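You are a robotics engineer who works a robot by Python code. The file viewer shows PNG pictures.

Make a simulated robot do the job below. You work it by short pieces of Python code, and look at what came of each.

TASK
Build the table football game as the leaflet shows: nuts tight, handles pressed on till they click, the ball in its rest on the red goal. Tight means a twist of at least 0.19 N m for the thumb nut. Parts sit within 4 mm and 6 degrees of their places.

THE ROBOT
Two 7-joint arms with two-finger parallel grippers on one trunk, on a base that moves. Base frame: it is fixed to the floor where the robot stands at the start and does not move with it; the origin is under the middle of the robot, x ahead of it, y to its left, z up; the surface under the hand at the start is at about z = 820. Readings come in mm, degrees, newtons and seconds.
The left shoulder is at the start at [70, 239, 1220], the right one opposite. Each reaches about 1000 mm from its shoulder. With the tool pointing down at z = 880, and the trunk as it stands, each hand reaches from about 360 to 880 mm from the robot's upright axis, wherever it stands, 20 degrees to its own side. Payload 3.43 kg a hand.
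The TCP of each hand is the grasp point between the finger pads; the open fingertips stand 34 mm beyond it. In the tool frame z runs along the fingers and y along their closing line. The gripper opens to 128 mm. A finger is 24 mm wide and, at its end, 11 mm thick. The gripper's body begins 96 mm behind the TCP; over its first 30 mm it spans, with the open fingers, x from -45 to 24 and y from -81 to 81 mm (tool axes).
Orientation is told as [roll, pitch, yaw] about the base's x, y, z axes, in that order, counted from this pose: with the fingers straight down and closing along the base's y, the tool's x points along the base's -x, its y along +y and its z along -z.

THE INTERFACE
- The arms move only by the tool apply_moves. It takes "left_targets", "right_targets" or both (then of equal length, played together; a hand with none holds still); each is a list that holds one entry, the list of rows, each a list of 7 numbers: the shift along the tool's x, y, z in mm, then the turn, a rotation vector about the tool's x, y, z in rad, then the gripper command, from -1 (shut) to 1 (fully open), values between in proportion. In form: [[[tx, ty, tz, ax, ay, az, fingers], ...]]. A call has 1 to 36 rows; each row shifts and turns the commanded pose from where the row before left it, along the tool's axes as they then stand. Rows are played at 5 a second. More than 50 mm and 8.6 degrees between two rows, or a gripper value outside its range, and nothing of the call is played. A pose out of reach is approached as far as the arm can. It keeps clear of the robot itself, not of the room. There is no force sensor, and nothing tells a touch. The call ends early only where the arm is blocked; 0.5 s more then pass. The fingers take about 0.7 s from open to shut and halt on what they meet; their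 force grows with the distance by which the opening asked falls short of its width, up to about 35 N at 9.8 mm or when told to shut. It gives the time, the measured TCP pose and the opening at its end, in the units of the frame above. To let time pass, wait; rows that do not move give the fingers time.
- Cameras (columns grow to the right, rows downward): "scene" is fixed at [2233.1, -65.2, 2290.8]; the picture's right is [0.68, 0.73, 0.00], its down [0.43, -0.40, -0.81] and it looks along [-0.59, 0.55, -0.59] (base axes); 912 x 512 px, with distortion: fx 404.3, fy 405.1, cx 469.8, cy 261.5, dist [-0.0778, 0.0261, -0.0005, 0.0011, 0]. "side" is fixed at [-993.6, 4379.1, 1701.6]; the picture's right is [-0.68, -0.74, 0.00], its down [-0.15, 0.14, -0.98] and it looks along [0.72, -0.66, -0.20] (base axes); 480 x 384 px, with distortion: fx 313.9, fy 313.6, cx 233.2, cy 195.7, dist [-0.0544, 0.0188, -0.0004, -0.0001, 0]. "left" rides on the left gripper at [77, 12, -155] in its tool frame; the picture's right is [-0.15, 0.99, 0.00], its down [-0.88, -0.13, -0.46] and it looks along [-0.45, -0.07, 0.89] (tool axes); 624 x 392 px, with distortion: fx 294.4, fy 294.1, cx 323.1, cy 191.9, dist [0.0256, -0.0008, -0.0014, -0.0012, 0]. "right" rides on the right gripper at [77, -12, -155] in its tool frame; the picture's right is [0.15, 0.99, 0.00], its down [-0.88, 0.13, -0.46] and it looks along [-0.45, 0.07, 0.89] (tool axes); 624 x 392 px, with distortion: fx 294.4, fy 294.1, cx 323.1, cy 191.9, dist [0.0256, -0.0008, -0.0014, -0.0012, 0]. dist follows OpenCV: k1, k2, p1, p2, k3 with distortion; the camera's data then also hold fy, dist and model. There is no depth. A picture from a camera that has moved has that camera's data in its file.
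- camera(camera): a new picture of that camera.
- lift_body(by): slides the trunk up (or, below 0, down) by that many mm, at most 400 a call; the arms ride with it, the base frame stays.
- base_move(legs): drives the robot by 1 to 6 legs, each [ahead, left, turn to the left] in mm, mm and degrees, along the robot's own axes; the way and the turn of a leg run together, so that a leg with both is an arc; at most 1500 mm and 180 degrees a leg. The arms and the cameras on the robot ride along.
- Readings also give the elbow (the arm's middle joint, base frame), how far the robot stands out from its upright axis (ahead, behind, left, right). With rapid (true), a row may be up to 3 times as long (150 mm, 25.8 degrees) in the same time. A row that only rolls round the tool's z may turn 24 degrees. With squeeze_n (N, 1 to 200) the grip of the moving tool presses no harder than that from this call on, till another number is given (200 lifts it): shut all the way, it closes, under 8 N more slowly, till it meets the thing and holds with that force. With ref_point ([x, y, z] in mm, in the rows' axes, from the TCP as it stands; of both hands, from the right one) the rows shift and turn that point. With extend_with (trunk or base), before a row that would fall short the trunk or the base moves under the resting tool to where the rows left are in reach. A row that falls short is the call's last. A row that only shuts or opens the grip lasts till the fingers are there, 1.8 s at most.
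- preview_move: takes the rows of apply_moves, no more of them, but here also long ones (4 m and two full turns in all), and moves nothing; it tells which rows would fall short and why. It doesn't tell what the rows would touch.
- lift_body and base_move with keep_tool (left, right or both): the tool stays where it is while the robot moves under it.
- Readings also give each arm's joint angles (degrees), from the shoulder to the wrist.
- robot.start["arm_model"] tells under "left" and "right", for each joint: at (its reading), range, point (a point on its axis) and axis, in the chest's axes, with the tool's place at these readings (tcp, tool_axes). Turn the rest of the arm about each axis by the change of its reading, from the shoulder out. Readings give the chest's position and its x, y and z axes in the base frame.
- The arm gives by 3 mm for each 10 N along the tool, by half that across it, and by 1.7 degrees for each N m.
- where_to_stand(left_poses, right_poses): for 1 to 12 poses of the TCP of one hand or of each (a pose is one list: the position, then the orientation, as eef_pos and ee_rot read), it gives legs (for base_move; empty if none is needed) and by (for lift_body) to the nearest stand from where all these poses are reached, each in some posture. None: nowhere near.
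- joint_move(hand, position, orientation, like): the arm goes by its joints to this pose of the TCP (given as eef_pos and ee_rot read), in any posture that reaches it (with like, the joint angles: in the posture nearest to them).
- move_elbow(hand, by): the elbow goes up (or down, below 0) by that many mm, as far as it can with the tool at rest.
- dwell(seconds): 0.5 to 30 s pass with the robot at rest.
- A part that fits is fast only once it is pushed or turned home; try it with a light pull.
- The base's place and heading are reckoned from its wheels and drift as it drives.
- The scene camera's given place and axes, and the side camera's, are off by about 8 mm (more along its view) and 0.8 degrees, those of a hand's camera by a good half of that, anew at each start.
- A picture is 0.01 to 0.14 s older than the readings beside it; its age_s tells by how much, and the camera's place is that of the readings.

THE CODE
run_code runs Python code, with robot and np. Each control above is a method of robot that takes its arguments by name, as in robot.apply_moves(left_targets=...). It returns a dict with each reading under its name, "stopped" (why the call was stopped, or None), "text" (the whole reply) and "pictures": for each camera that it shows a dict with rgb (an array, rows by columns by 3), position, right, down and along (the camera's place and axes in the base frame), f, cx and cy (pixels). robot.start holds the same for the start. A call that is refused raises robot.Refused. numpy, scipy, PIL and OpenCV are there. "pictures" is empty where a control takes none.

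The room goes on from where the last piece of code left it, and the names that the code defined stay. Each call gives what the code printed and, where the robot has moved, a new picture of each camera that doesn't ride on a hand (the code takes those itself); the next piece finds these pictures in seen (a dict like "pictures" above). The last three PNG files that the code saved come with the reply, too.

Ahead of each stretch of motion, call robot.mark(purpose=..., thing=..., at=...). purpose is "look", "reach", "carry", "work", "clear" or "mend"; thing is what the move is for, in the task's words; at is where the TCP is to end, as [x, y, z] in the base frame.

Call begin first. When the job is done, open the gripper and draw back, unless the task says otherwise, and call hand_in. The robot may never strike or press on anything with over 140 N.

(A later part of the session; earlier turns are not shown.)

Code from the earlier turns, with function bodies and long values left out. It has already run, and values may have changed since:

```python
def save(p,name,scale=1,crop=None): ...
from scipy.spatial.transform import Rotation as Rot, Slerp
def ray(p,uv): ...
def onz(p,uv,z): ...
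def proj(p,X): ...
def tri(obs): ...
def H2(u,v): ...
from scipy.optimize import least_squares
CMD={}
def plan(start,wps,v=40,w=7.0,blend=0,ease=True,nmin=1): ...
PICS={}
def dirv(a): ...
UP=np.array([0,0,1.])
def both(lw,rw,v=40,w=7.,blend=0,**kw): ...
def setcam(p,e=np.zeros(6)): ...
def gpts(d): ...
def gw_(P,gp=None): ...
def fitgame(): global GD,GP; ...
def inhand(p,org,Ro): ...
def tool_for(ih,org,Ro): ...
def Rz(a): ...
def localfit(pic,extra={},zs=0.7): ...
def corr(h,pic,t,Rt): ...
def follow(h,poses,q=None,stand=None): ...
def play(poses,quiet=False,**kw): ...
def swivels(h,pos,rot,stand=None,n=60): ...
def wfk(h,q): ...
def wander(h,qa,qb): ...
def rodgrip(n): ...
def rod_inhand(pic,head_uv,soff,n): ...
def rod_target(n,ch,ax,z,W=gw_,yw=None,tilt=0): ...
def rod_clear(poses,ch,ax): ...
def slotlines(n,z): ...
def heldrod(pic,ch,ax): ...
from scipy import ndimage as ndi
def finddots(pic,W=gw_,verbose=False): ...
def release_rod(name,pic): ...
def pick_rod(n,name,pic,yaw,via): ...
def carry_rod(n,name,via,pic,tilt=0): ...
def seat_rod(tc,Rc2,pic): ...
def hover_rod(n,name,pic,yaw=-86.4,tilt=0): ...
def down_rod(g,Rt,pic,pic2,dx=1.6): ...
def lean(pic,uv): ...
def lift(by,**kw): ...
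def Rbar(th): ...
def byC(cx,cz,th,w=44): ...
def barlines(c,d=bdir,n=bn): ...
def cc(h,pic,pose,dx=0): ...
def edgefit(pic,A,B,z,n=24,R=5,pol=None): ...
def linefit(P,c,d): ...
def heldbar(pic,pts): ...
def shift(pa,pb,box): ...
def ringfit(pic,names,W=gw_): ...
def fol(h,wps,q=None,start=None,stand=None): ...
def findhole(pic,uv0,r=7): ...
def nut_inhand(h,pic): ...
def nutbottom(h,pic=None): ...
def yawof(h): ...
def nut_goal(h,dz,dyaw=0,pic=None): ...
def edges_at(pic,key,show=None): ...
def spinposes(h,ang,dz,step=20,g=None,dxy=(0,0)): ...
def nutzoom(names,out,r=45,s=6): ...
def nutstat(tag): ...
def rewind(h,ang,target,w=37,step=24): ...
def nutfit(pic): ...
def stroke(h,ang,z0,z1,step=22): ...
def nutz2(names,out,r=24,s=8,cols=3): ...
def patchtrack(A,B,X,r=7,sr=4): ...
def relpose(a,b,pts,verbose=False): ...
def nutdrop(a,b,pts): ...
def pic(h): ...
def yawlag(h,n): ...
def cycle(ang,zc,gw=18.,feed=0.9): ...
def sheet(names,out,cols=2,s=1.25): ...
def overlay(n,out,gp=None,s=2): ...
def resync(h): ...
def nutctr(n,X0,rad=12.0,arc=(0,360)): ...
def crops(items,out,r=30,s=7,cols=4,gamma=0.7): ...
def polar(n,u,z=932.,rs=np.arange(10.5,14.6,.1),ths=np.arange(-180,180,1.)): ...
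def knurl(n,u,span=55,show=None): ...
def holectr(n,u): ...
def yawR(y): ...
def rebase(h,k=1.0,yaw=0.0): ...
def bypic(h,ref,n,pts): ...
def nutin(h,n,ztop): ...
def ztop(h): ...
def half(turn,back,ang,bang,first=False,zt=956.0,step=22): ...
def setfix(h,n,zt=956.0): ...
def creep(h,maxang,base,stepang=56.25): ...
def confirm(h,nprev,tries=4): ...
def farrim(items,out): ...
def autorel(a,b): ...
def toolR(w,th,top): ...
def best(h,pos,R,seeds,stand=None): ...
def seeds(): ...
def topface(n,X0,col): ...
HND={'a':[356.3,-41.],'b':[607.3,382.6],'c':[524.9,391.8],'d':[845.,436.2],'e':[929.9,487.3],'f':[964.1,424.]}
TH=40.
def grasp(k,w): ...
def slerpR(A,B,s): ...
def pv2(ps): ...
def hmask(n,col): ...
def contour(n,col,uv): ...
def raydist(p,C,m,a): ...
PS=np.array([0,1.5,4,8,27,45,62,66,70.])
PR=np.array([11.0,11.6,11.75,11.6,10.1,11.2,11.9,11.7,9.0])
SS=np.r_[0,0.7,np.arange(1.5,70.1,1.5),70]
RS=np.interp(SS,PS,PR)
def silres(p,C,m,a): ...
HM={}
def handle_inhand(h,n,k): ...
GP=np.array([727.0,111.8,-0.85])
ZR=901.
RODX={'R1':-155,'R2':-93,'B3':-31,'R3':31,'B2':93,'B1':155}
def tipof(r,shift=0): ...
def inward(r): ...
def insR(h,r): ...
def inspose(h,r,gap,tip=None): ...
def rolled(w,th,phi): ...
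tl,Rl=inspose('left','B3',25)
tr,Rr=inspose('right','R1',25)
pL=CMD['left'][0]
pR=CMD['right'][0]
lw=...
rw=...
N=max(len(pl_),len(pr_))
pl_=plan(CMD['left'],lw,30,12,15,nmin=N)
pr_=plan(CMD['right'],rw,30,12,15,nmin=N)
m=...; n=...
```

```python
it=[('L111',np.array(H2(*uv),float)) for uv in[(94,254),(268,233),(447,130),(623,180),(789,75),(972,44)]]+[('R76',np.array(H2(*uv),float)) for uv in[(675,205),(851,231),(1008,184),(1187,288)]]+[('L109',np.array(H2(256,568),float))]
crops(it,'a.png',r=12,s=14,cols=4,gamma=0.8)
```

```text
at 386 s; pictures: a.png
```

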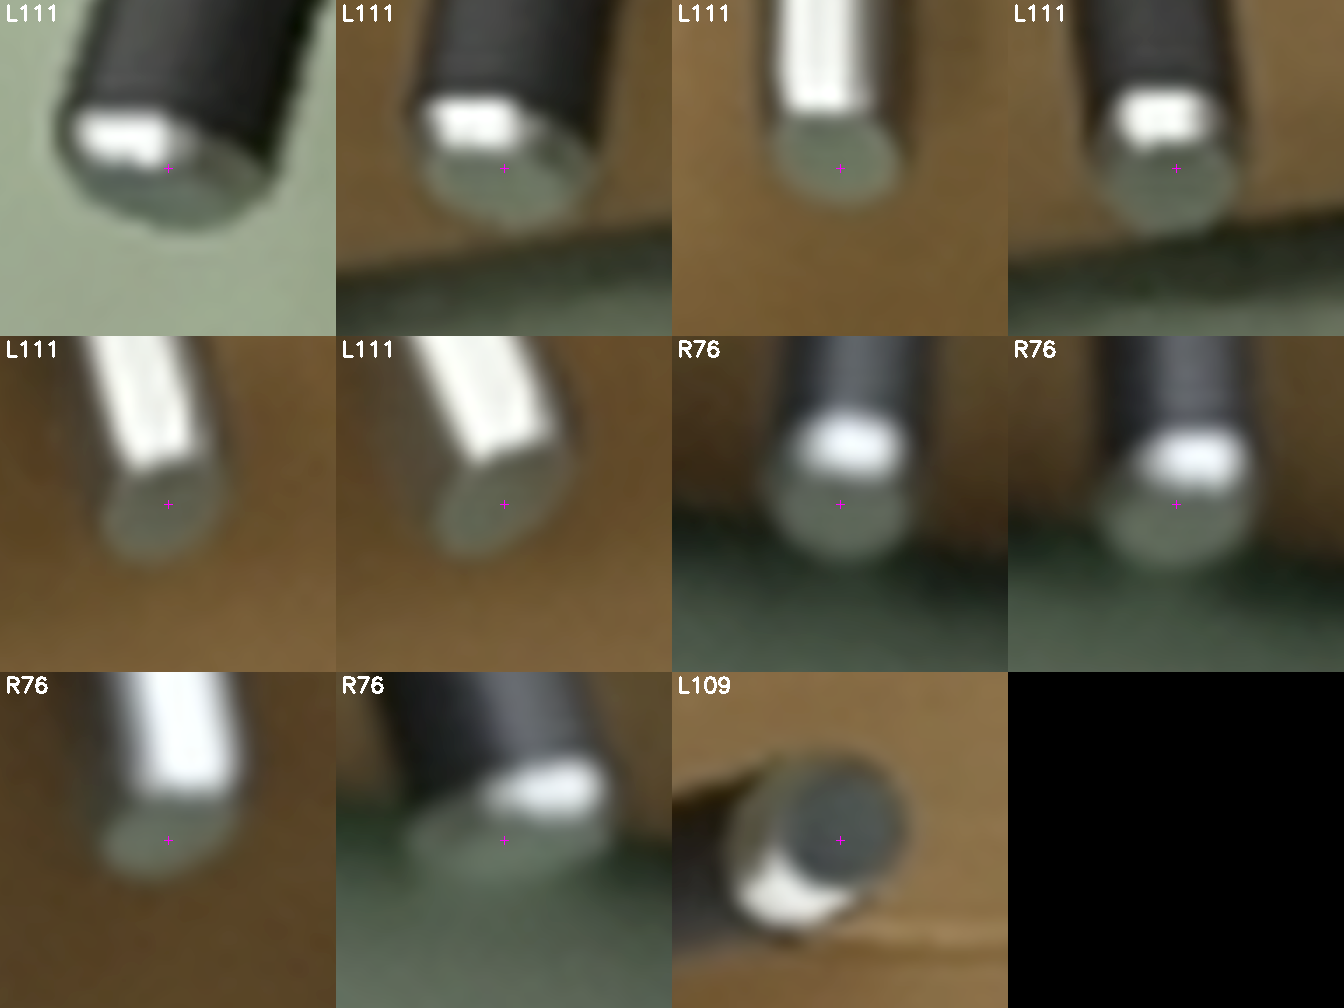

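```python
offs=[(-8,22),(-2,19),(-2,-5),(-6,20),(-6,8),(-7,-4),(2,12),(-1,22),(0,-4),(6,5),(5,-15)]
U=[u+np.array(o_)/14 for (n_,u),o_ in zip(it,offs)]
for nme,us,xs in(('L111',U[:6],[155,93,31,-31,-93,-155]),('R76',U[6:10],[-155,-93,-31,31])):
    for z in(899,901,903):
        P=np.array([onz(PICS[nme],u,z) for u in us]); g=(P-[GP[0],GP[1],0])@Rz(GP[2]); k=np.polyfit(xs,g[:,0],1)
        print(nme,z,'scale %.4f'%k[0],'x',(g[:,0]-xs).round(1),'y',g[:,1].round(1))
print('B2 tip',tri([(PICS['L111'],U[1]),(PICS['L109'],U[10])]))
for h,nme in(('left','L111'),('right','R76')):
    t0,Rt0=PICS[nme]['T']; m=t0+Rt0@HM[h][0]; a=Rt0@HM[h][1]; col='b' if h=='left' else 'r'
    C=contour(nme,col,proj(PICS[nme],m-a*20)); r,s=silres(PICS[nme],C,m,-a); k=(s<26)&(abs(r)<4); 
    e1=Rt0[:,1]; f=lambda x:np.r_[silres(PICS[nme],C[k],m+e1*x[0]+a*x[1],-a)[0]-x[2],x[2]*3]; S=least_squares(f,np.zeros(3),loss='soft_l1',f_scale=.3)
    print(h,'mouth',m,'game',((m-[GP[0],GP[1],0])@Rz(GP[2])).round(1),'axis',a.round(3).tolist(),'slip',S.x.round(2).tolist())
```

```text
L111 899 scale 0.9971 x [-1.7 -1.9 -1.9 -1.  -1.1 -1.1] y [185.2 186.9 150.9 187.6 152.9 152.9]
L111 901 scale 0.9842 x [-4.2 -3.6 -2.9 -1.1 -0.4  0.3] y [187.  188.7 153.2 189.4 155.1 155.2]
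L111 903 scale 0.9713 x [-6.7 -5.4 -3.8 -1.2  0.3  1.8] y [188.9 190.6 155.5 191.2 157.4 157.4]
R76 899 scale 0.9956 x [-1.3 -1.4 -1.2 -2.3] y [-190.1 -190.2 -155.7 -192.5]
R76 901 scale 0.9831 x [-1.5 -2.4 -2.9 -4.8] y [-191.8 -191.9 -157.9 -194.1]
R76 903 scale 0.9706 x [-1.7 -3.4 -4.7 -7.4] y [-193.5 -193.6 -160.  -195.8]
B2 tip (array([821.7, 298.4, 900. ]), [np.float64(1.4853212800577151), np.float64(1.4853212800577509)])
left mouth [699.  324.3 901.3] game [-31.1 212.1 901.3] axis [-0.019, -1.0, -0.001] slip [-0.16, 0.29, 0.35]
right mouth [567.1 -98.9 899.4] game [-156.7 -213.   899.4] axis [0.02, 1.0, 0.003] slip [0.14, 0.57, 0.55]
at 386 s; pictures: none, as the robot has not moved
```

```python
ZR=899.8
TIP={'left':onz(PICS['L111'],U[3],ZR),'right':onz(PICS['R76'],U[6],ZR)}; ROD={'left':'B3','right':'R1'}
def refit(h,n,upd_=True):
    p=PICS[n]; t0,Rt0=p['T']; m=t0+Rt0@HM[h][0]; a=Rt0@HM[h][1]; col='b' if h=='left' else 'r'
    C=contour(n,col,proj(p,m-a*20)); r,s=silres(p,C,m,-a); k=(s<26)&(abs(r)<4)
    e1=Rt0[:,1]; f=lambda x:np.r_[silres(p,C[k],m+e1*x[0]+a*x[1],-a)[0]-x[2],x[2]*.5]; S=least_squares(f,np.zeros(3),loss='soft_l1',f_scale=.3)
    if upd_: HM[h]=(HM[h][0]+np.array([0,S.x[0],0])+HM[h][1]*S.x[1],HM[h][1],HM[h][2])
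    return S.x
print(refit('left','L111'),refit('right','R76'))
def mouth(h,n): t0,Rt0=PICS[n]['T']; return t0+Rt0@HM[h][0]
def rel(h,X):
    """(sideways, inward, up) of X from the rod's tip"""
    d=X-TIP[h]; return np.array([d@dirv(GP[2]),d@inward(ROD[h]),d[2]])
def goto(h,n,depth,side=0,up=0):
    return CMD[h][0]+(TIP[h]+inward(ROD[h])*depth+dirv(GP[2])*side+UP*up-mouth(h,n))
print(rel('left',mouth('left','L111')),rel('right',mouth('right','R76')))
both([(goto('left','L111',-3),None,None)],[(goto('right','R76',-3),None,None)],v=8)
n=pic('left'); m=pic('right')
ptsB=[((94,254),900),((268,233),900),((447,130),900),((623,180),900),((789,75),900),((972,44),900),((107,188),902),((277,167),902),((616,112),902),((177,256),826),((996,128),826),((1143,118),828),((970,370),889),((125,122),903),((285,97),903),((610,42),903)]
ptsRr=[((675,205),900),((851,231),900),((1008,184),900),((1187,288),900),((682,137),902),((851,165),902),((1170,222),902),((567,188),826),((565,42),904),((229,343),828),((687,68),903),((849,95),903),((1152,145),903)]
for h,ref,nn,pts in(('left','L111',n,ptsB),('right','R76',m,ptsRr)):
    t,Rt=bypic(h,ref,nn,pts); print(nn,'by readings',rel(h,mouth(h,nn)),'by picture',rel(h,t+Rt@HM[h][0]))
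crops([(n,proj(PICS[n],TIP['left'])),(m,proj(PICS[m],TIP['right']))],'a.png',r=50,s=6,gamma=.8)
```

```text
[-0.2  0.3  0.4] [0.1 0.6 0.6]
[  1.1 -23.4   1.5] [ -0.2 -21.7  -0.4]
left pos [698.  355.2 898.3] rot [ 0.  50.2 88.9] w 23.0 | meas-cmd [-0.4  1.1 -0.4] [ 0.2 -0.  -0.2] J [ 60.  53. -92.  92. 127. -42.  96.]
right pos [ 568.8 -127.9  899.3] rot [  0.4  49.8 -90.8] w 23.2 | meas-cmd [ 0.   0.9 -2. ] [ 0.1 -0.3 -0.2] J [  59.   72. -101.  108.  132.  -35.   84.]
t 387.0 stopped None chest [150.8, 160.7, 1345.4]
L112 by readings [-0.5 -5.2 -0.2] by picture [-0.6 -3.7 -0.1]
R77 by readings [ 1.3 -2.8 -0.9] by picture [ 0.3 -3.3 -0.3]
at 387 s; pictures: scene, side, a.png
```

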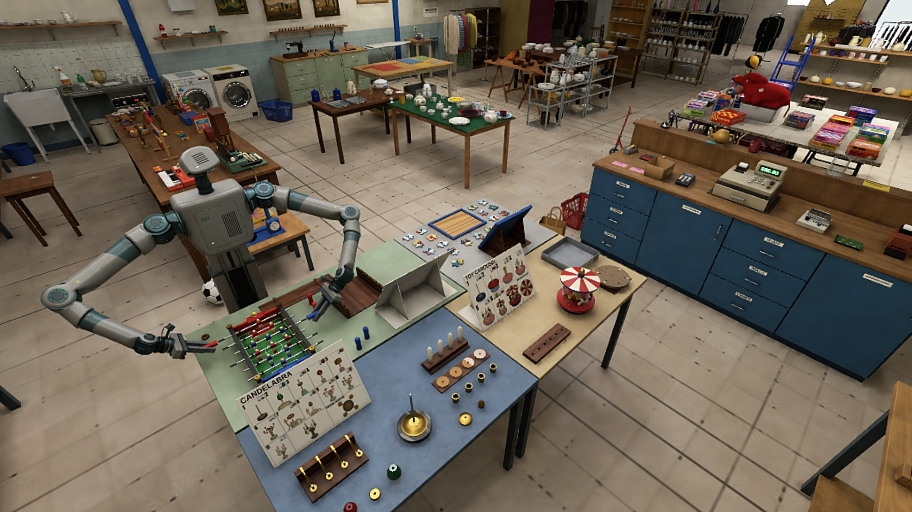

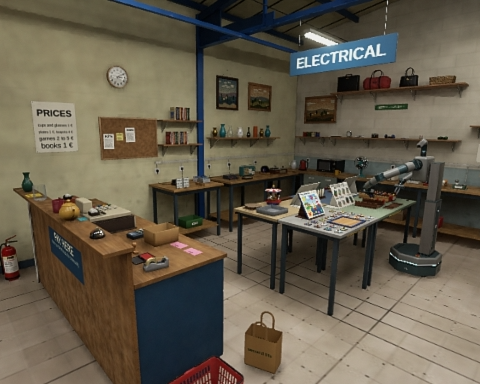

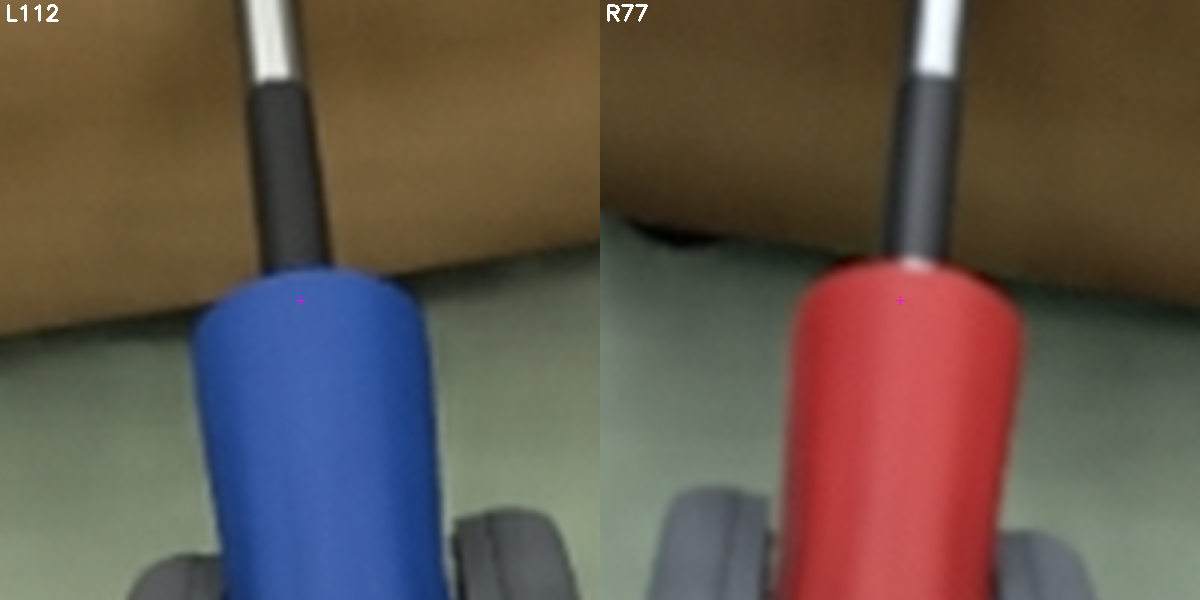

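```python
robot.mark(purpose='work',thing='handles (one blue, one red)',at=(CMD['left'][0]+inward('B3')*48).tolist())
sd=dirv(GP[2]); cl,cr=CMD['left'][0],CMD['right'][0]
both([(cl+sd*0.5+inward('B3')*3,None,None),(cl+sd*0.5+inward('B3')*19,None,None)],[(cr-sd*0.4+UP*0.3+inward('R1')*3,None,None),(cr-sd*0.4+UP*0.3+inward('R1')*18.5,None,None)],v=4)
n=pic('left'); m=pic('right')
for h,nn in(('left',n),('right',m)): print(nn,rel(h,mouth(h,nn)),refit(h,nn,False))
sheet([n,m],'b.png'); crops([(n,proj(PICS[n],TIP['left']+inward('B3')*40)),(m,proj(PICS[m],TIP['right']+inward('R1')*40))],'a.png',r=75,s=5,gamma=.8)
```

```text
left pos [698.5 335.  899.2] rot [ 0.  50.2 88.9] w 23.0 | meas-cmd [-0.2 -0.1  0.5] [ 0.2 -0.  -0.2] J [ 60.  51. -93.  93. 125. -40.  98.]
right pos [ 569.  -109.4  900.6] rot [  0.4  49.8 -90.8] w 23.2 | meas-cmd [ 0.4  0.9 -1. ] [ 0.1 -0.3 -0.2] J [  61.   71. -104.  110.  131.  -32.   87.]
t 388.8 stopped None chest [151.7, 161.2, 1347.7]
L113 [-0.3 15.1  0.4] [0.  0.1 0.5]
R78 [ 1.2 14.7  0.6] [-0.   0.3  0.8]
at 389 s; pictures: scene, side, b.png, a.png
```

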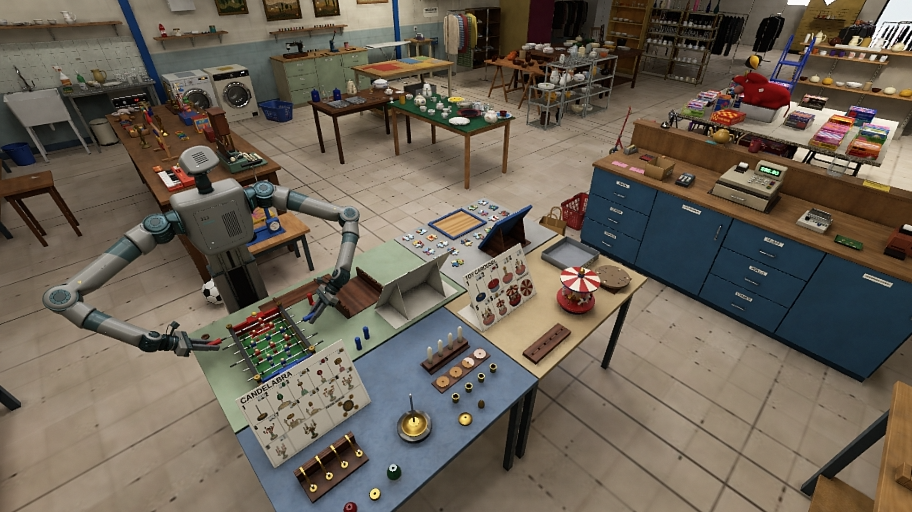

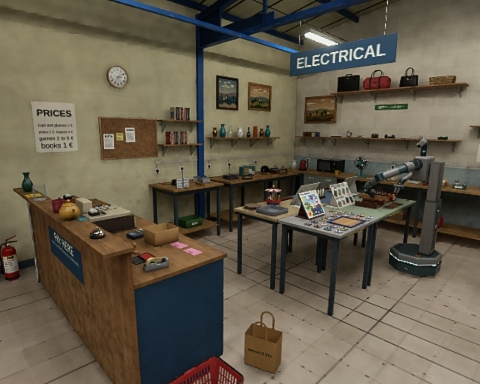

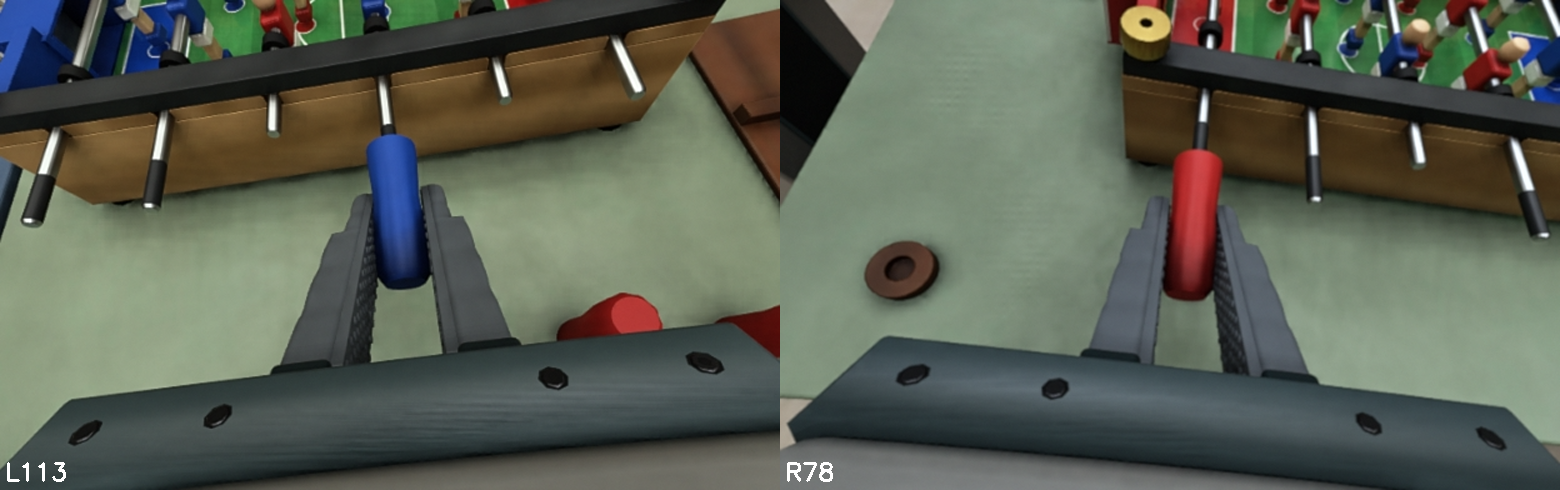

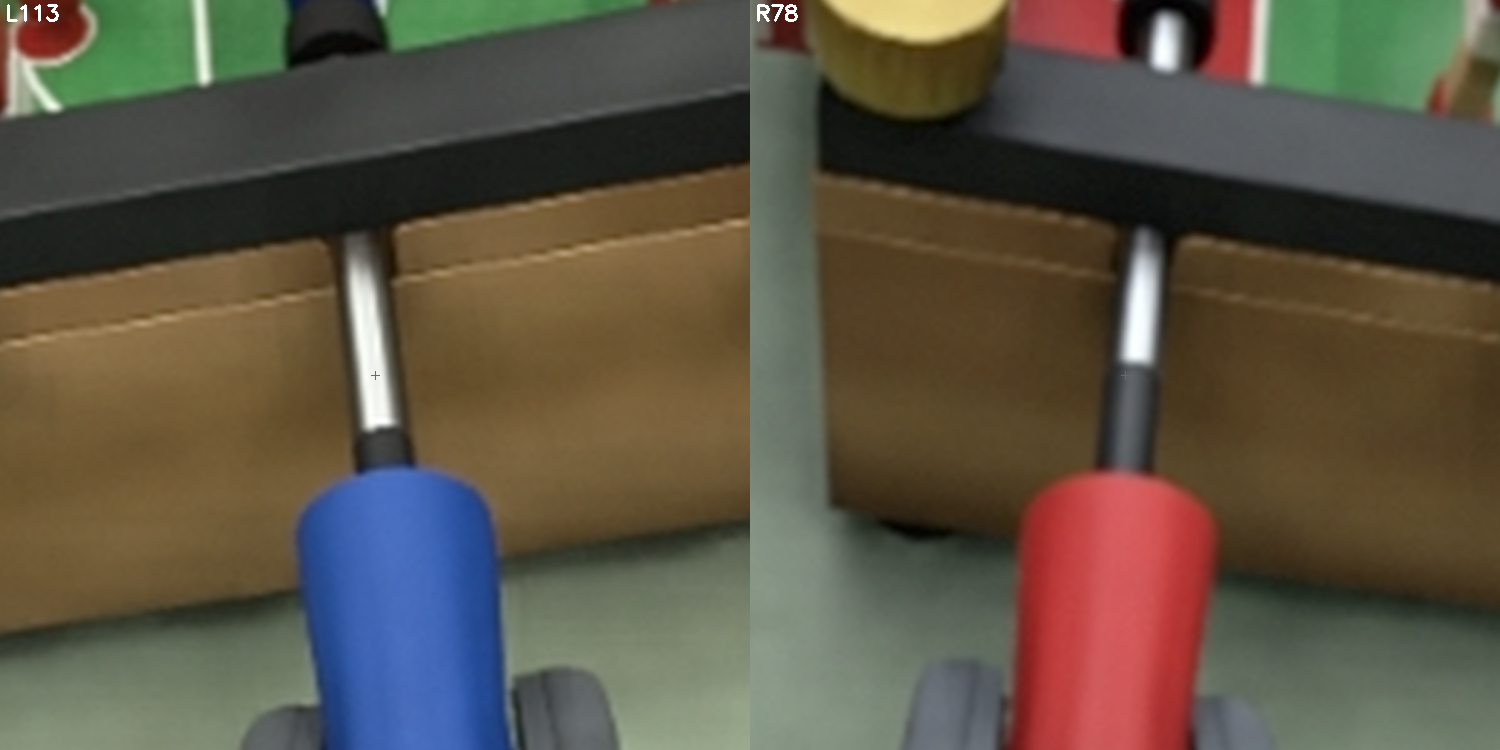

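```python
def rodline(h,n,verbose=True,rng_=(-5,125)):
    """edges along the top of the rod, in mm inward from the first tip"""
    p=PICS[n]; s=np.arange(*rng_,0.1); g=ndi.gaussian_filter(p['rgb'].astype(float).min(2),0.4); pr=[]
    for o_ in np.arange(-2.5,2.6,.5):
        P=TIP[h]+np.outer(s,inward(ROD[h]))+dirv(GP[2])*o_+UP*np.sqrt(16-o_**2); u=proj(p,P); pr.append(ndi.map_coordinates(g,[u[:,1],u[:,0]],order=1,mode='constant'))
    v=np.max(pr,0); b=(v>0.5*(np.percentile(v,97)+50)).astype(int); e=np.where(np.diff(b))[0]
    out=[(round(float(s[i]),1),'+' if b[i+1] else '-') for i in e]
    if verbose: print(n,'edges',out,'mouth',rel(h,mouth(h,n)).round(1))
    return out
for h,nn in(('left','L111'),('left','L113'),('right','R76'),('right','R78')): rodline(h,nn)
both([(CMD['left'][0]+inward('B3')*25,None,None)],[(CMD['right'][0]+inward('R1')*27-sd*0.5,None,None)],v=4)
n=pic('left'); m=pic('right')
for h,nn in(('left',n),('right',m)): rodline(h,nn); print('   slip',refit(h,nn,False))
sheet([n,m],'b.png'); crops([(n,proj(PICS[n],TIP['left']+inward('B3')*65)),(m,proj(PICS[m],TIP['right']+inward('R1')*65))],'a.png',r=75,s=5,gamma=.8)
```

```text
L111 edges [(-0.9, '+'), (2.2, '-'), (28.2, '+'), (52.7, '-')] mouth [  1.1 -23.4   1.5]
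L113 edges [(27.9, '+'), (55.0, '-')] mouth [-0.3 15.1  0.4]
R76 edges [(-0.8, '+'), (2.5, '-'), (28.3, '+'), (56.0, '-')] mouth [ -0.2 -21.7  -0.4]
R78 edges [(39.0, '+'), (57.4, '-'), (94.0, '+'), (104.4, '-'), (118.6, '+')] mouth [ 1.2 14.7  0.6]
left pos [697.7 309.5 899.1] rot [ 0.  50.2 88.9] w 23.0 | meas-cmd [-0.6 -0.6  0.4] [ 0.2 -0.  -0.2] J [ 61.  49. -94.  94. 123. -38. 102.]
right pos [569.2 -81.9 900.1] rot [  0.4  49.8 -90.8] w 23.2 | meas-cmd [ 0.7  1.4 -1.5] [ 0.1 -0.3 -0.2] J [  62.   69. -106.  112.  127.  -29.   92.]
t 390.9 stopped None chest [151.7, 161.1, 1347.6]
L114 edges [(46.4, '+'), (56.5, '-'), (92.2, '+'), (102.5, '-')] mouth [-0.9 40.4  0.3]
   slip [ 0.  -0.   0.5]
R79 edges [(47.9, '+'), (60.9, '-'), (92.2, '+'), (111.7, '-')] mouth [ 0.9 42.7  0.7]
   slip [0.  0.  1.1]
at 391 s; pictures: scene, side, b.png, a.png
```

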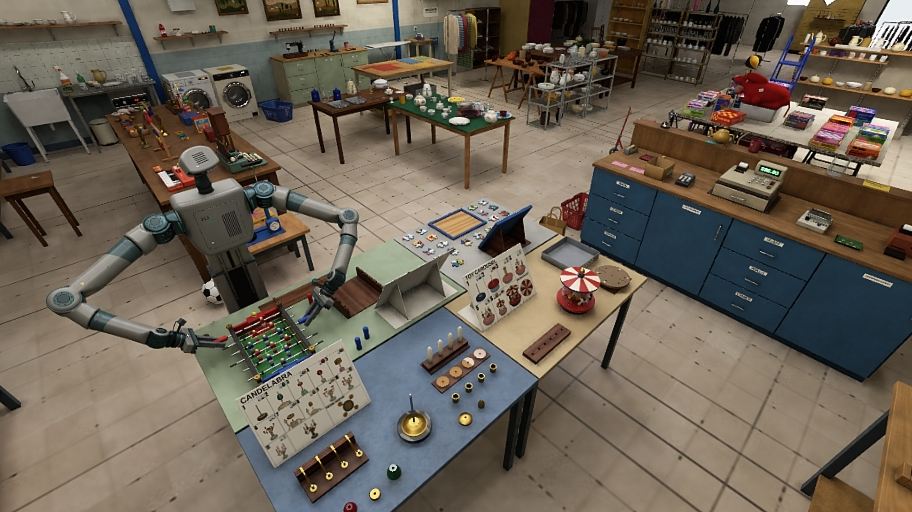

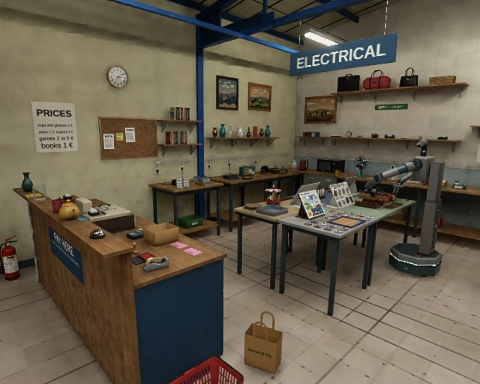

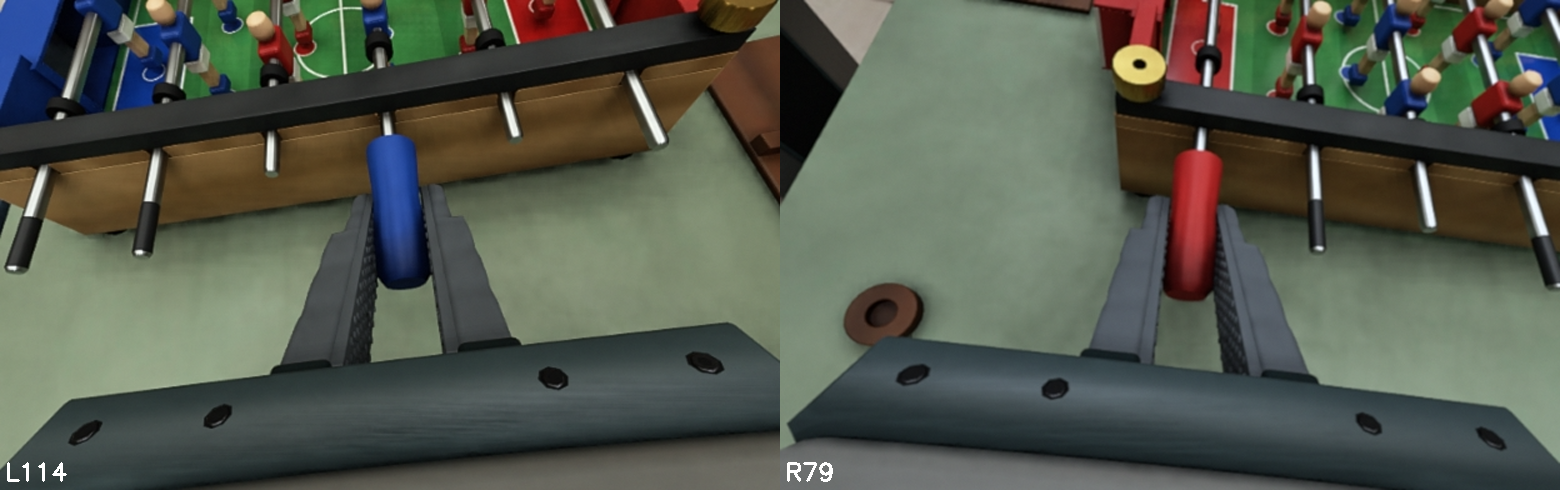

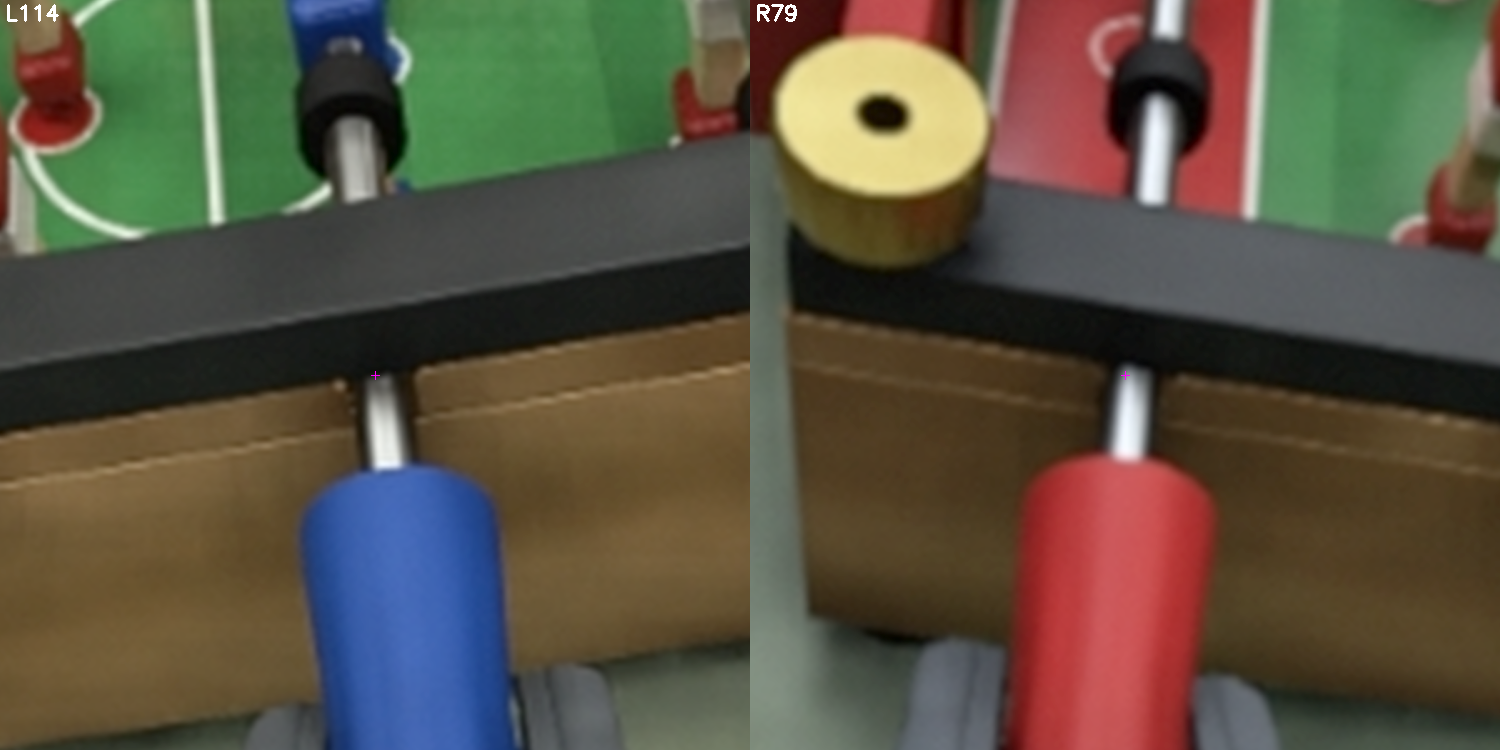

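```python
def collar(h,n,lo=85,hi=122):
    p=PICS[n]; s=np.arange(lo,hi,0.1); g=ndi.gaussian_filter(p['rgb'].astype(float).mean(2),0.4); pr=[]
    for o_ in np.arange(-1.5,1.6,.5):
        P=TIP[h]+np.outer(s,inward(ROD[h]))+dirv(GP[2])*o_+UP*np.sqrt(16-o_**2); u=proj(p,P); pr.append(ndi.map_coordinates(g,[u[:,1],u[:,0]],order=3,mode='constant'))
    v=np.mean(pr,0); d=ndi.gaussian_filter1d(v,4,order=1); d[s<95]=0; return s[d.argmin()]
def status(h,n):
    sl=refit(h,n,False); mm=rel(h,mouth(h,n)); c=collar(h,n); o_=(PICS[n]['T'][0]-CMD[h][0])
    print(n,'mouth',mm.round(1),'slip %.1f'%sl[1],'rod shift %.1f'%(c-93.5),'ON BY %.1f'%(mm[1]+sl[1]-c+93.5),'hand behind aim %.1f'%(-o_@inward(ROD[h])),'up %.1f'%o_[2])
for h,nn in(('left',n),('right',m)): status(h,nn)
both([(CMD['left'][0]+inward('B3')*7.5,None,None)],[(CMD['right'][0]+inward('R1')*7,None,None)],v=1.8)
n=pic('left'); m=pic('right')
for h,nn in(('left',n),('right',m)): status(h,nn)
crops([(n,proj(PICS[n],TIP['left']+inward('B3')*65)),(m,proj(PICS[m],TIP['right']+inward('R1')*65))],'a.png',r=75,s=5,gamma=.8)
```

```text
L114 mouth [-0.9 40.4  0.3] slip -0.0 rod shift 14.1 ON BY 26.3 hand behind aim -1.3 up 0.7
R79 mouth [ 0.9 42.7  0.7] slip 0.0 rod shift 19.3 ON BY 23.4 hand behind aim -1.2 up -1.3
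left pos [698.1 305.1 900. ] rot [ 0.  50.2 88.9] w 23.0 | meas-cmd [-0.1  2.5  1.3] [ 0.2 -0.  -0.2] J [ 61.  49. -94.  94. 123. -38. 103.]
right pos [567.8 -78.3 900. ] rot [  0.4  49.7 -90.8] w 23.2 | meas-cmd [-0.9 -2.  -1.6] [ 0.  -0.3 -0.2] J [  62.   68. -106.  112.  126.  -28.   94.]
t 392.2 stopped None chest [151.6, 161.2, 1347.6]
L115 mouth [ 0.4 44.9  0.3] slip 0.1 rod shift 17.1 ON BY 27.9 hand behind aim 1.6 up 0.7
R80 mouth [-0.  46.3  0.3] slip 0.1 rod shift 18.4 ON BY 27.9 hand behind aim 2.2 up -1.6
at 392 s; pictures: scene, side, a.png
```

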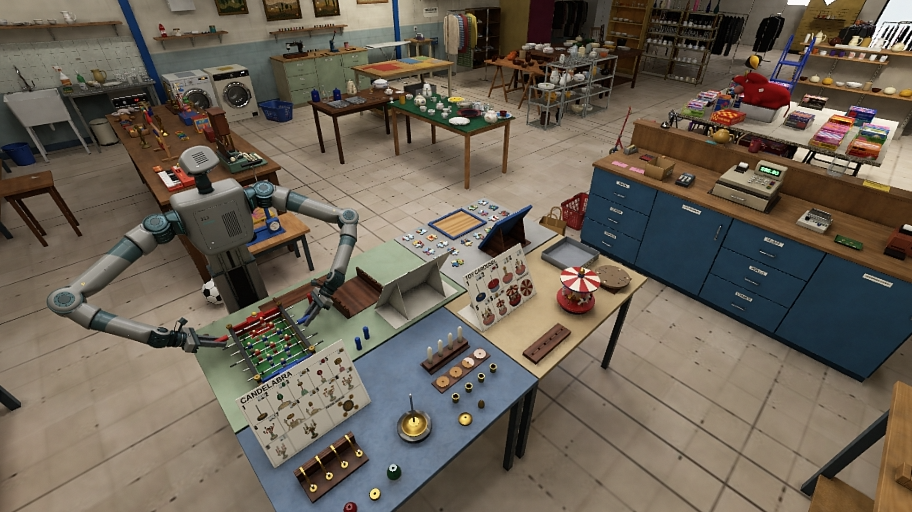

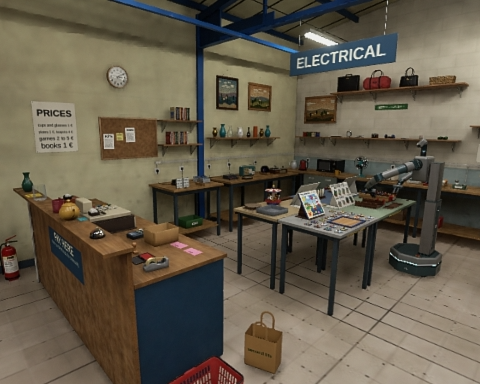

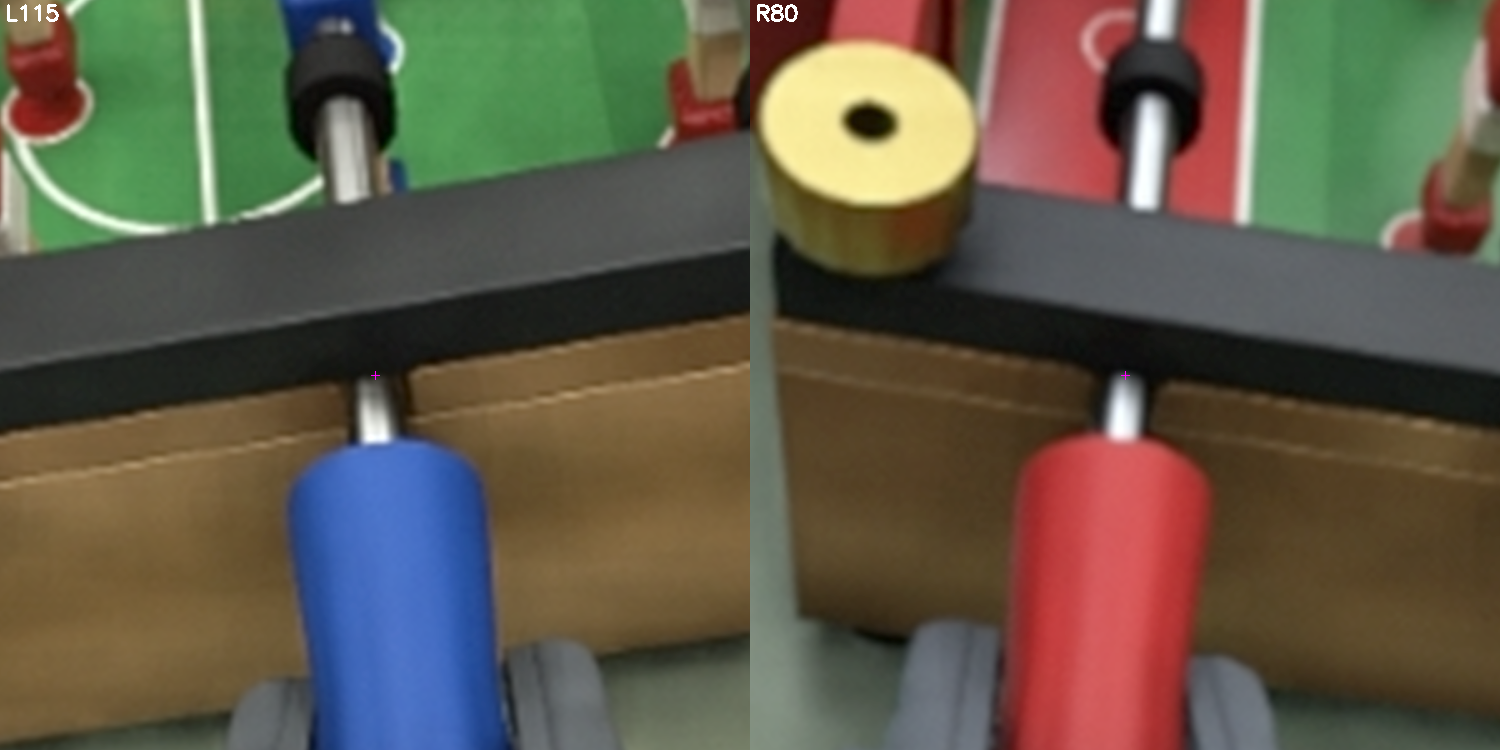

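```python
both([(CMD['left'][0]+inward('B3')*4,None,None)],[(CMD['right'][0]+inward('R1')*4,None,None)],v=1.6)
n=pic('left'); m=pic('right')
for h,nn in(('left',n),('right',m)): status(h,nn)
crops([(n,proj(PICS[n],TIP['left']+inward('B3')*65)),(m,proj(PICS[m],TIP['right']+inward('R1')*65))],'a.png',r=75,s=5,gamma=.8)
```

```text
left pos [698.1 305.  900. ] rot [ 0.  50.2 88.9] w 23.0 | meas-cmd [-0.   6.4  1.3] [ 0.2 -0.  -0.2] J [ 61.  49. -94.  94. 123. -38. 103.]
right pos [567.4 -78.1 900. ] rot [  0.4  49.6 -90.9] w 23.2 | meas-cmd [-1.3 -5.8 -1.6] [-0.1 -0.3 -0.3] J [  62.   68. -106.  112.  125.  -28.   94.]
t 393.2 stopped None chest [151.4, 160.9, 1347.6]
L116 mouth [ 0.4 45.   0.3] slip 0.1 rod shift 17.2 ON BY 27.9 hand behind aim 5.6 up 0.7
R81 mouth [-0.5 45.9  0.9] slip 0.1 rod shift 18.7 ON BY 27.3 hand behind aim 6.6 up -0.9
at 393 s; pictures: scene, side, a.png
```

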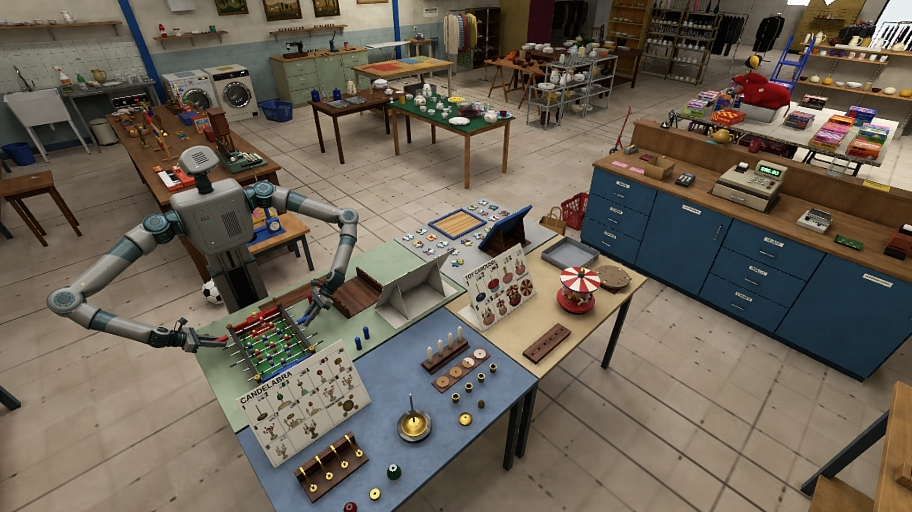

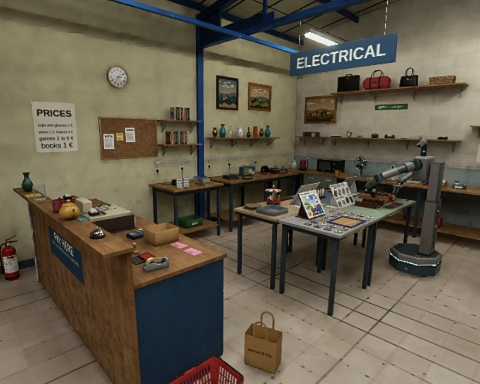

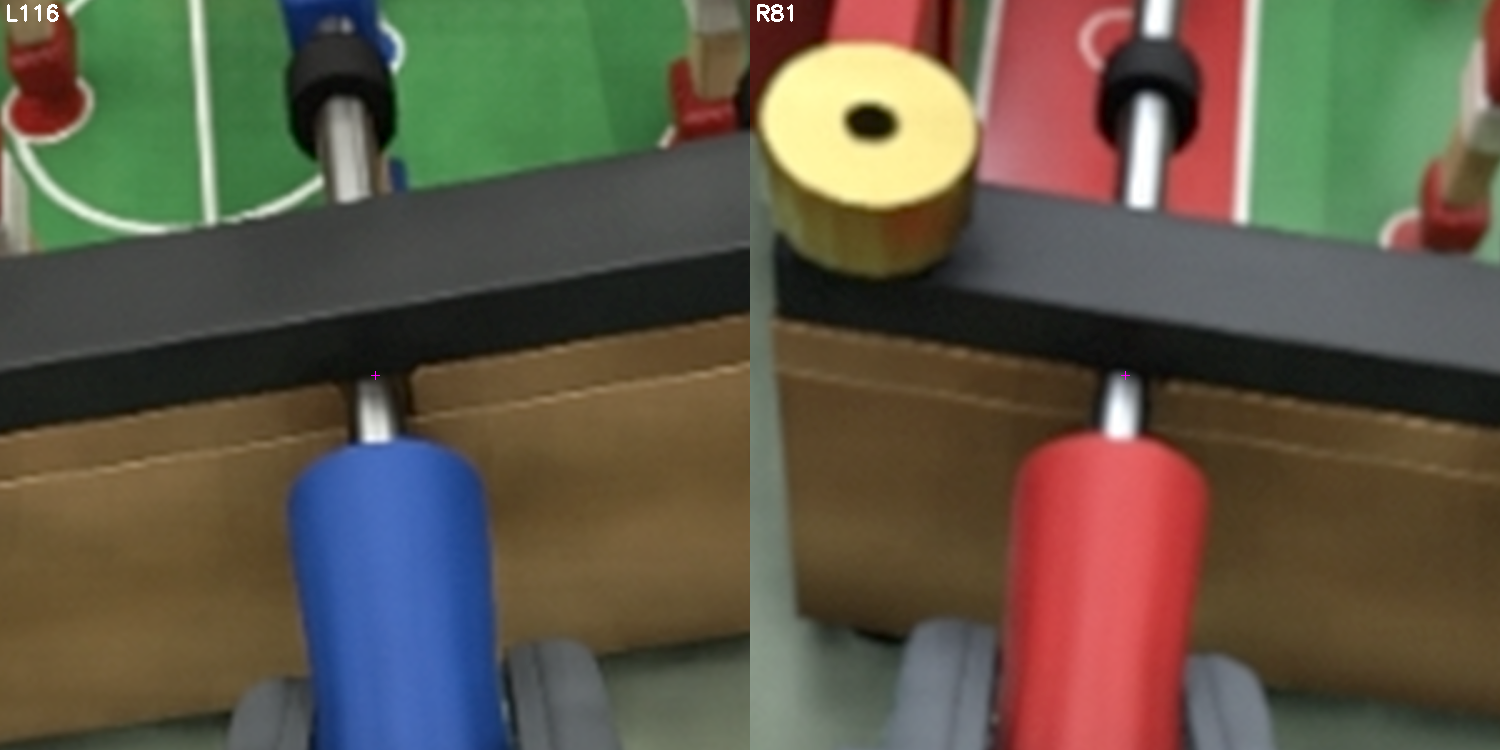

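```python
cl,cr=CMD['left'][0],CMD['right'][0]; iL,iR=inward('B3'),inward('R1')
both([(cl-iL*(6.0+33),None,None),(cl-iL*(6.0+35+3.5),None,None,2)],[(cr-iR*(7.0+33),None,None),(cr-iR*(7.0+35+3.5),None,None,2)],v=7)
n=pic('left'); m=pic('right')
for h,nn in(('left',n),('right',m)): status(h,nn); rodline(h,nn)
sheet([n,m],'b.png'); crops([(n,proj(PICS[n],TIP['left']+inward('B3')*45)),(m,proj(PICS[m],TIP['right']+inward('R1')*45))],'a.png',r=75,s=5,gamma=.8)
```

```text
left pos [699.4 345.5 899.3] rot [ 0.2 50.2 89.4] w 23.0 | meas-cmd [0.6 2.4 0.6] [0.2 0.1 0.2] J [ 59.  52. -91.  93. 125. -41.  98.]
right pos [ 566.9 -114.7  900.7] rot [  0.4  49.7 -90.7] w 23.2 | meas-cmd [-1.1  3.1 -0.9] [ 0.  -0.3 -0.1] J [  59.   71. -102.  110.  130.  -33.   87.]
t 396.2 stopped None chest [150.4, 162.2, 1347.1]
L117 mouth [0.5 4.9 0. ] slip -0.0 rod shift 16.8 ON BY -12.0 hand behind aim 1.2 up 0.4
L117 edges [(10.7, '+'), (52.0, '-')] mouth [0.5 4.9 0. ]
R82 mouth [-1.  10.6  1.6] slip 0.1 rod shift 19.9 ON BY -9.2 hand behind aim -3.6 up -0.3
R82 edges [(16.5, '+'), (57.6, '-'), (94.5, '+')] mouth [-1.  10.6  1.6]
at 396 s; pictures: scene, side, b.png, a.png
```

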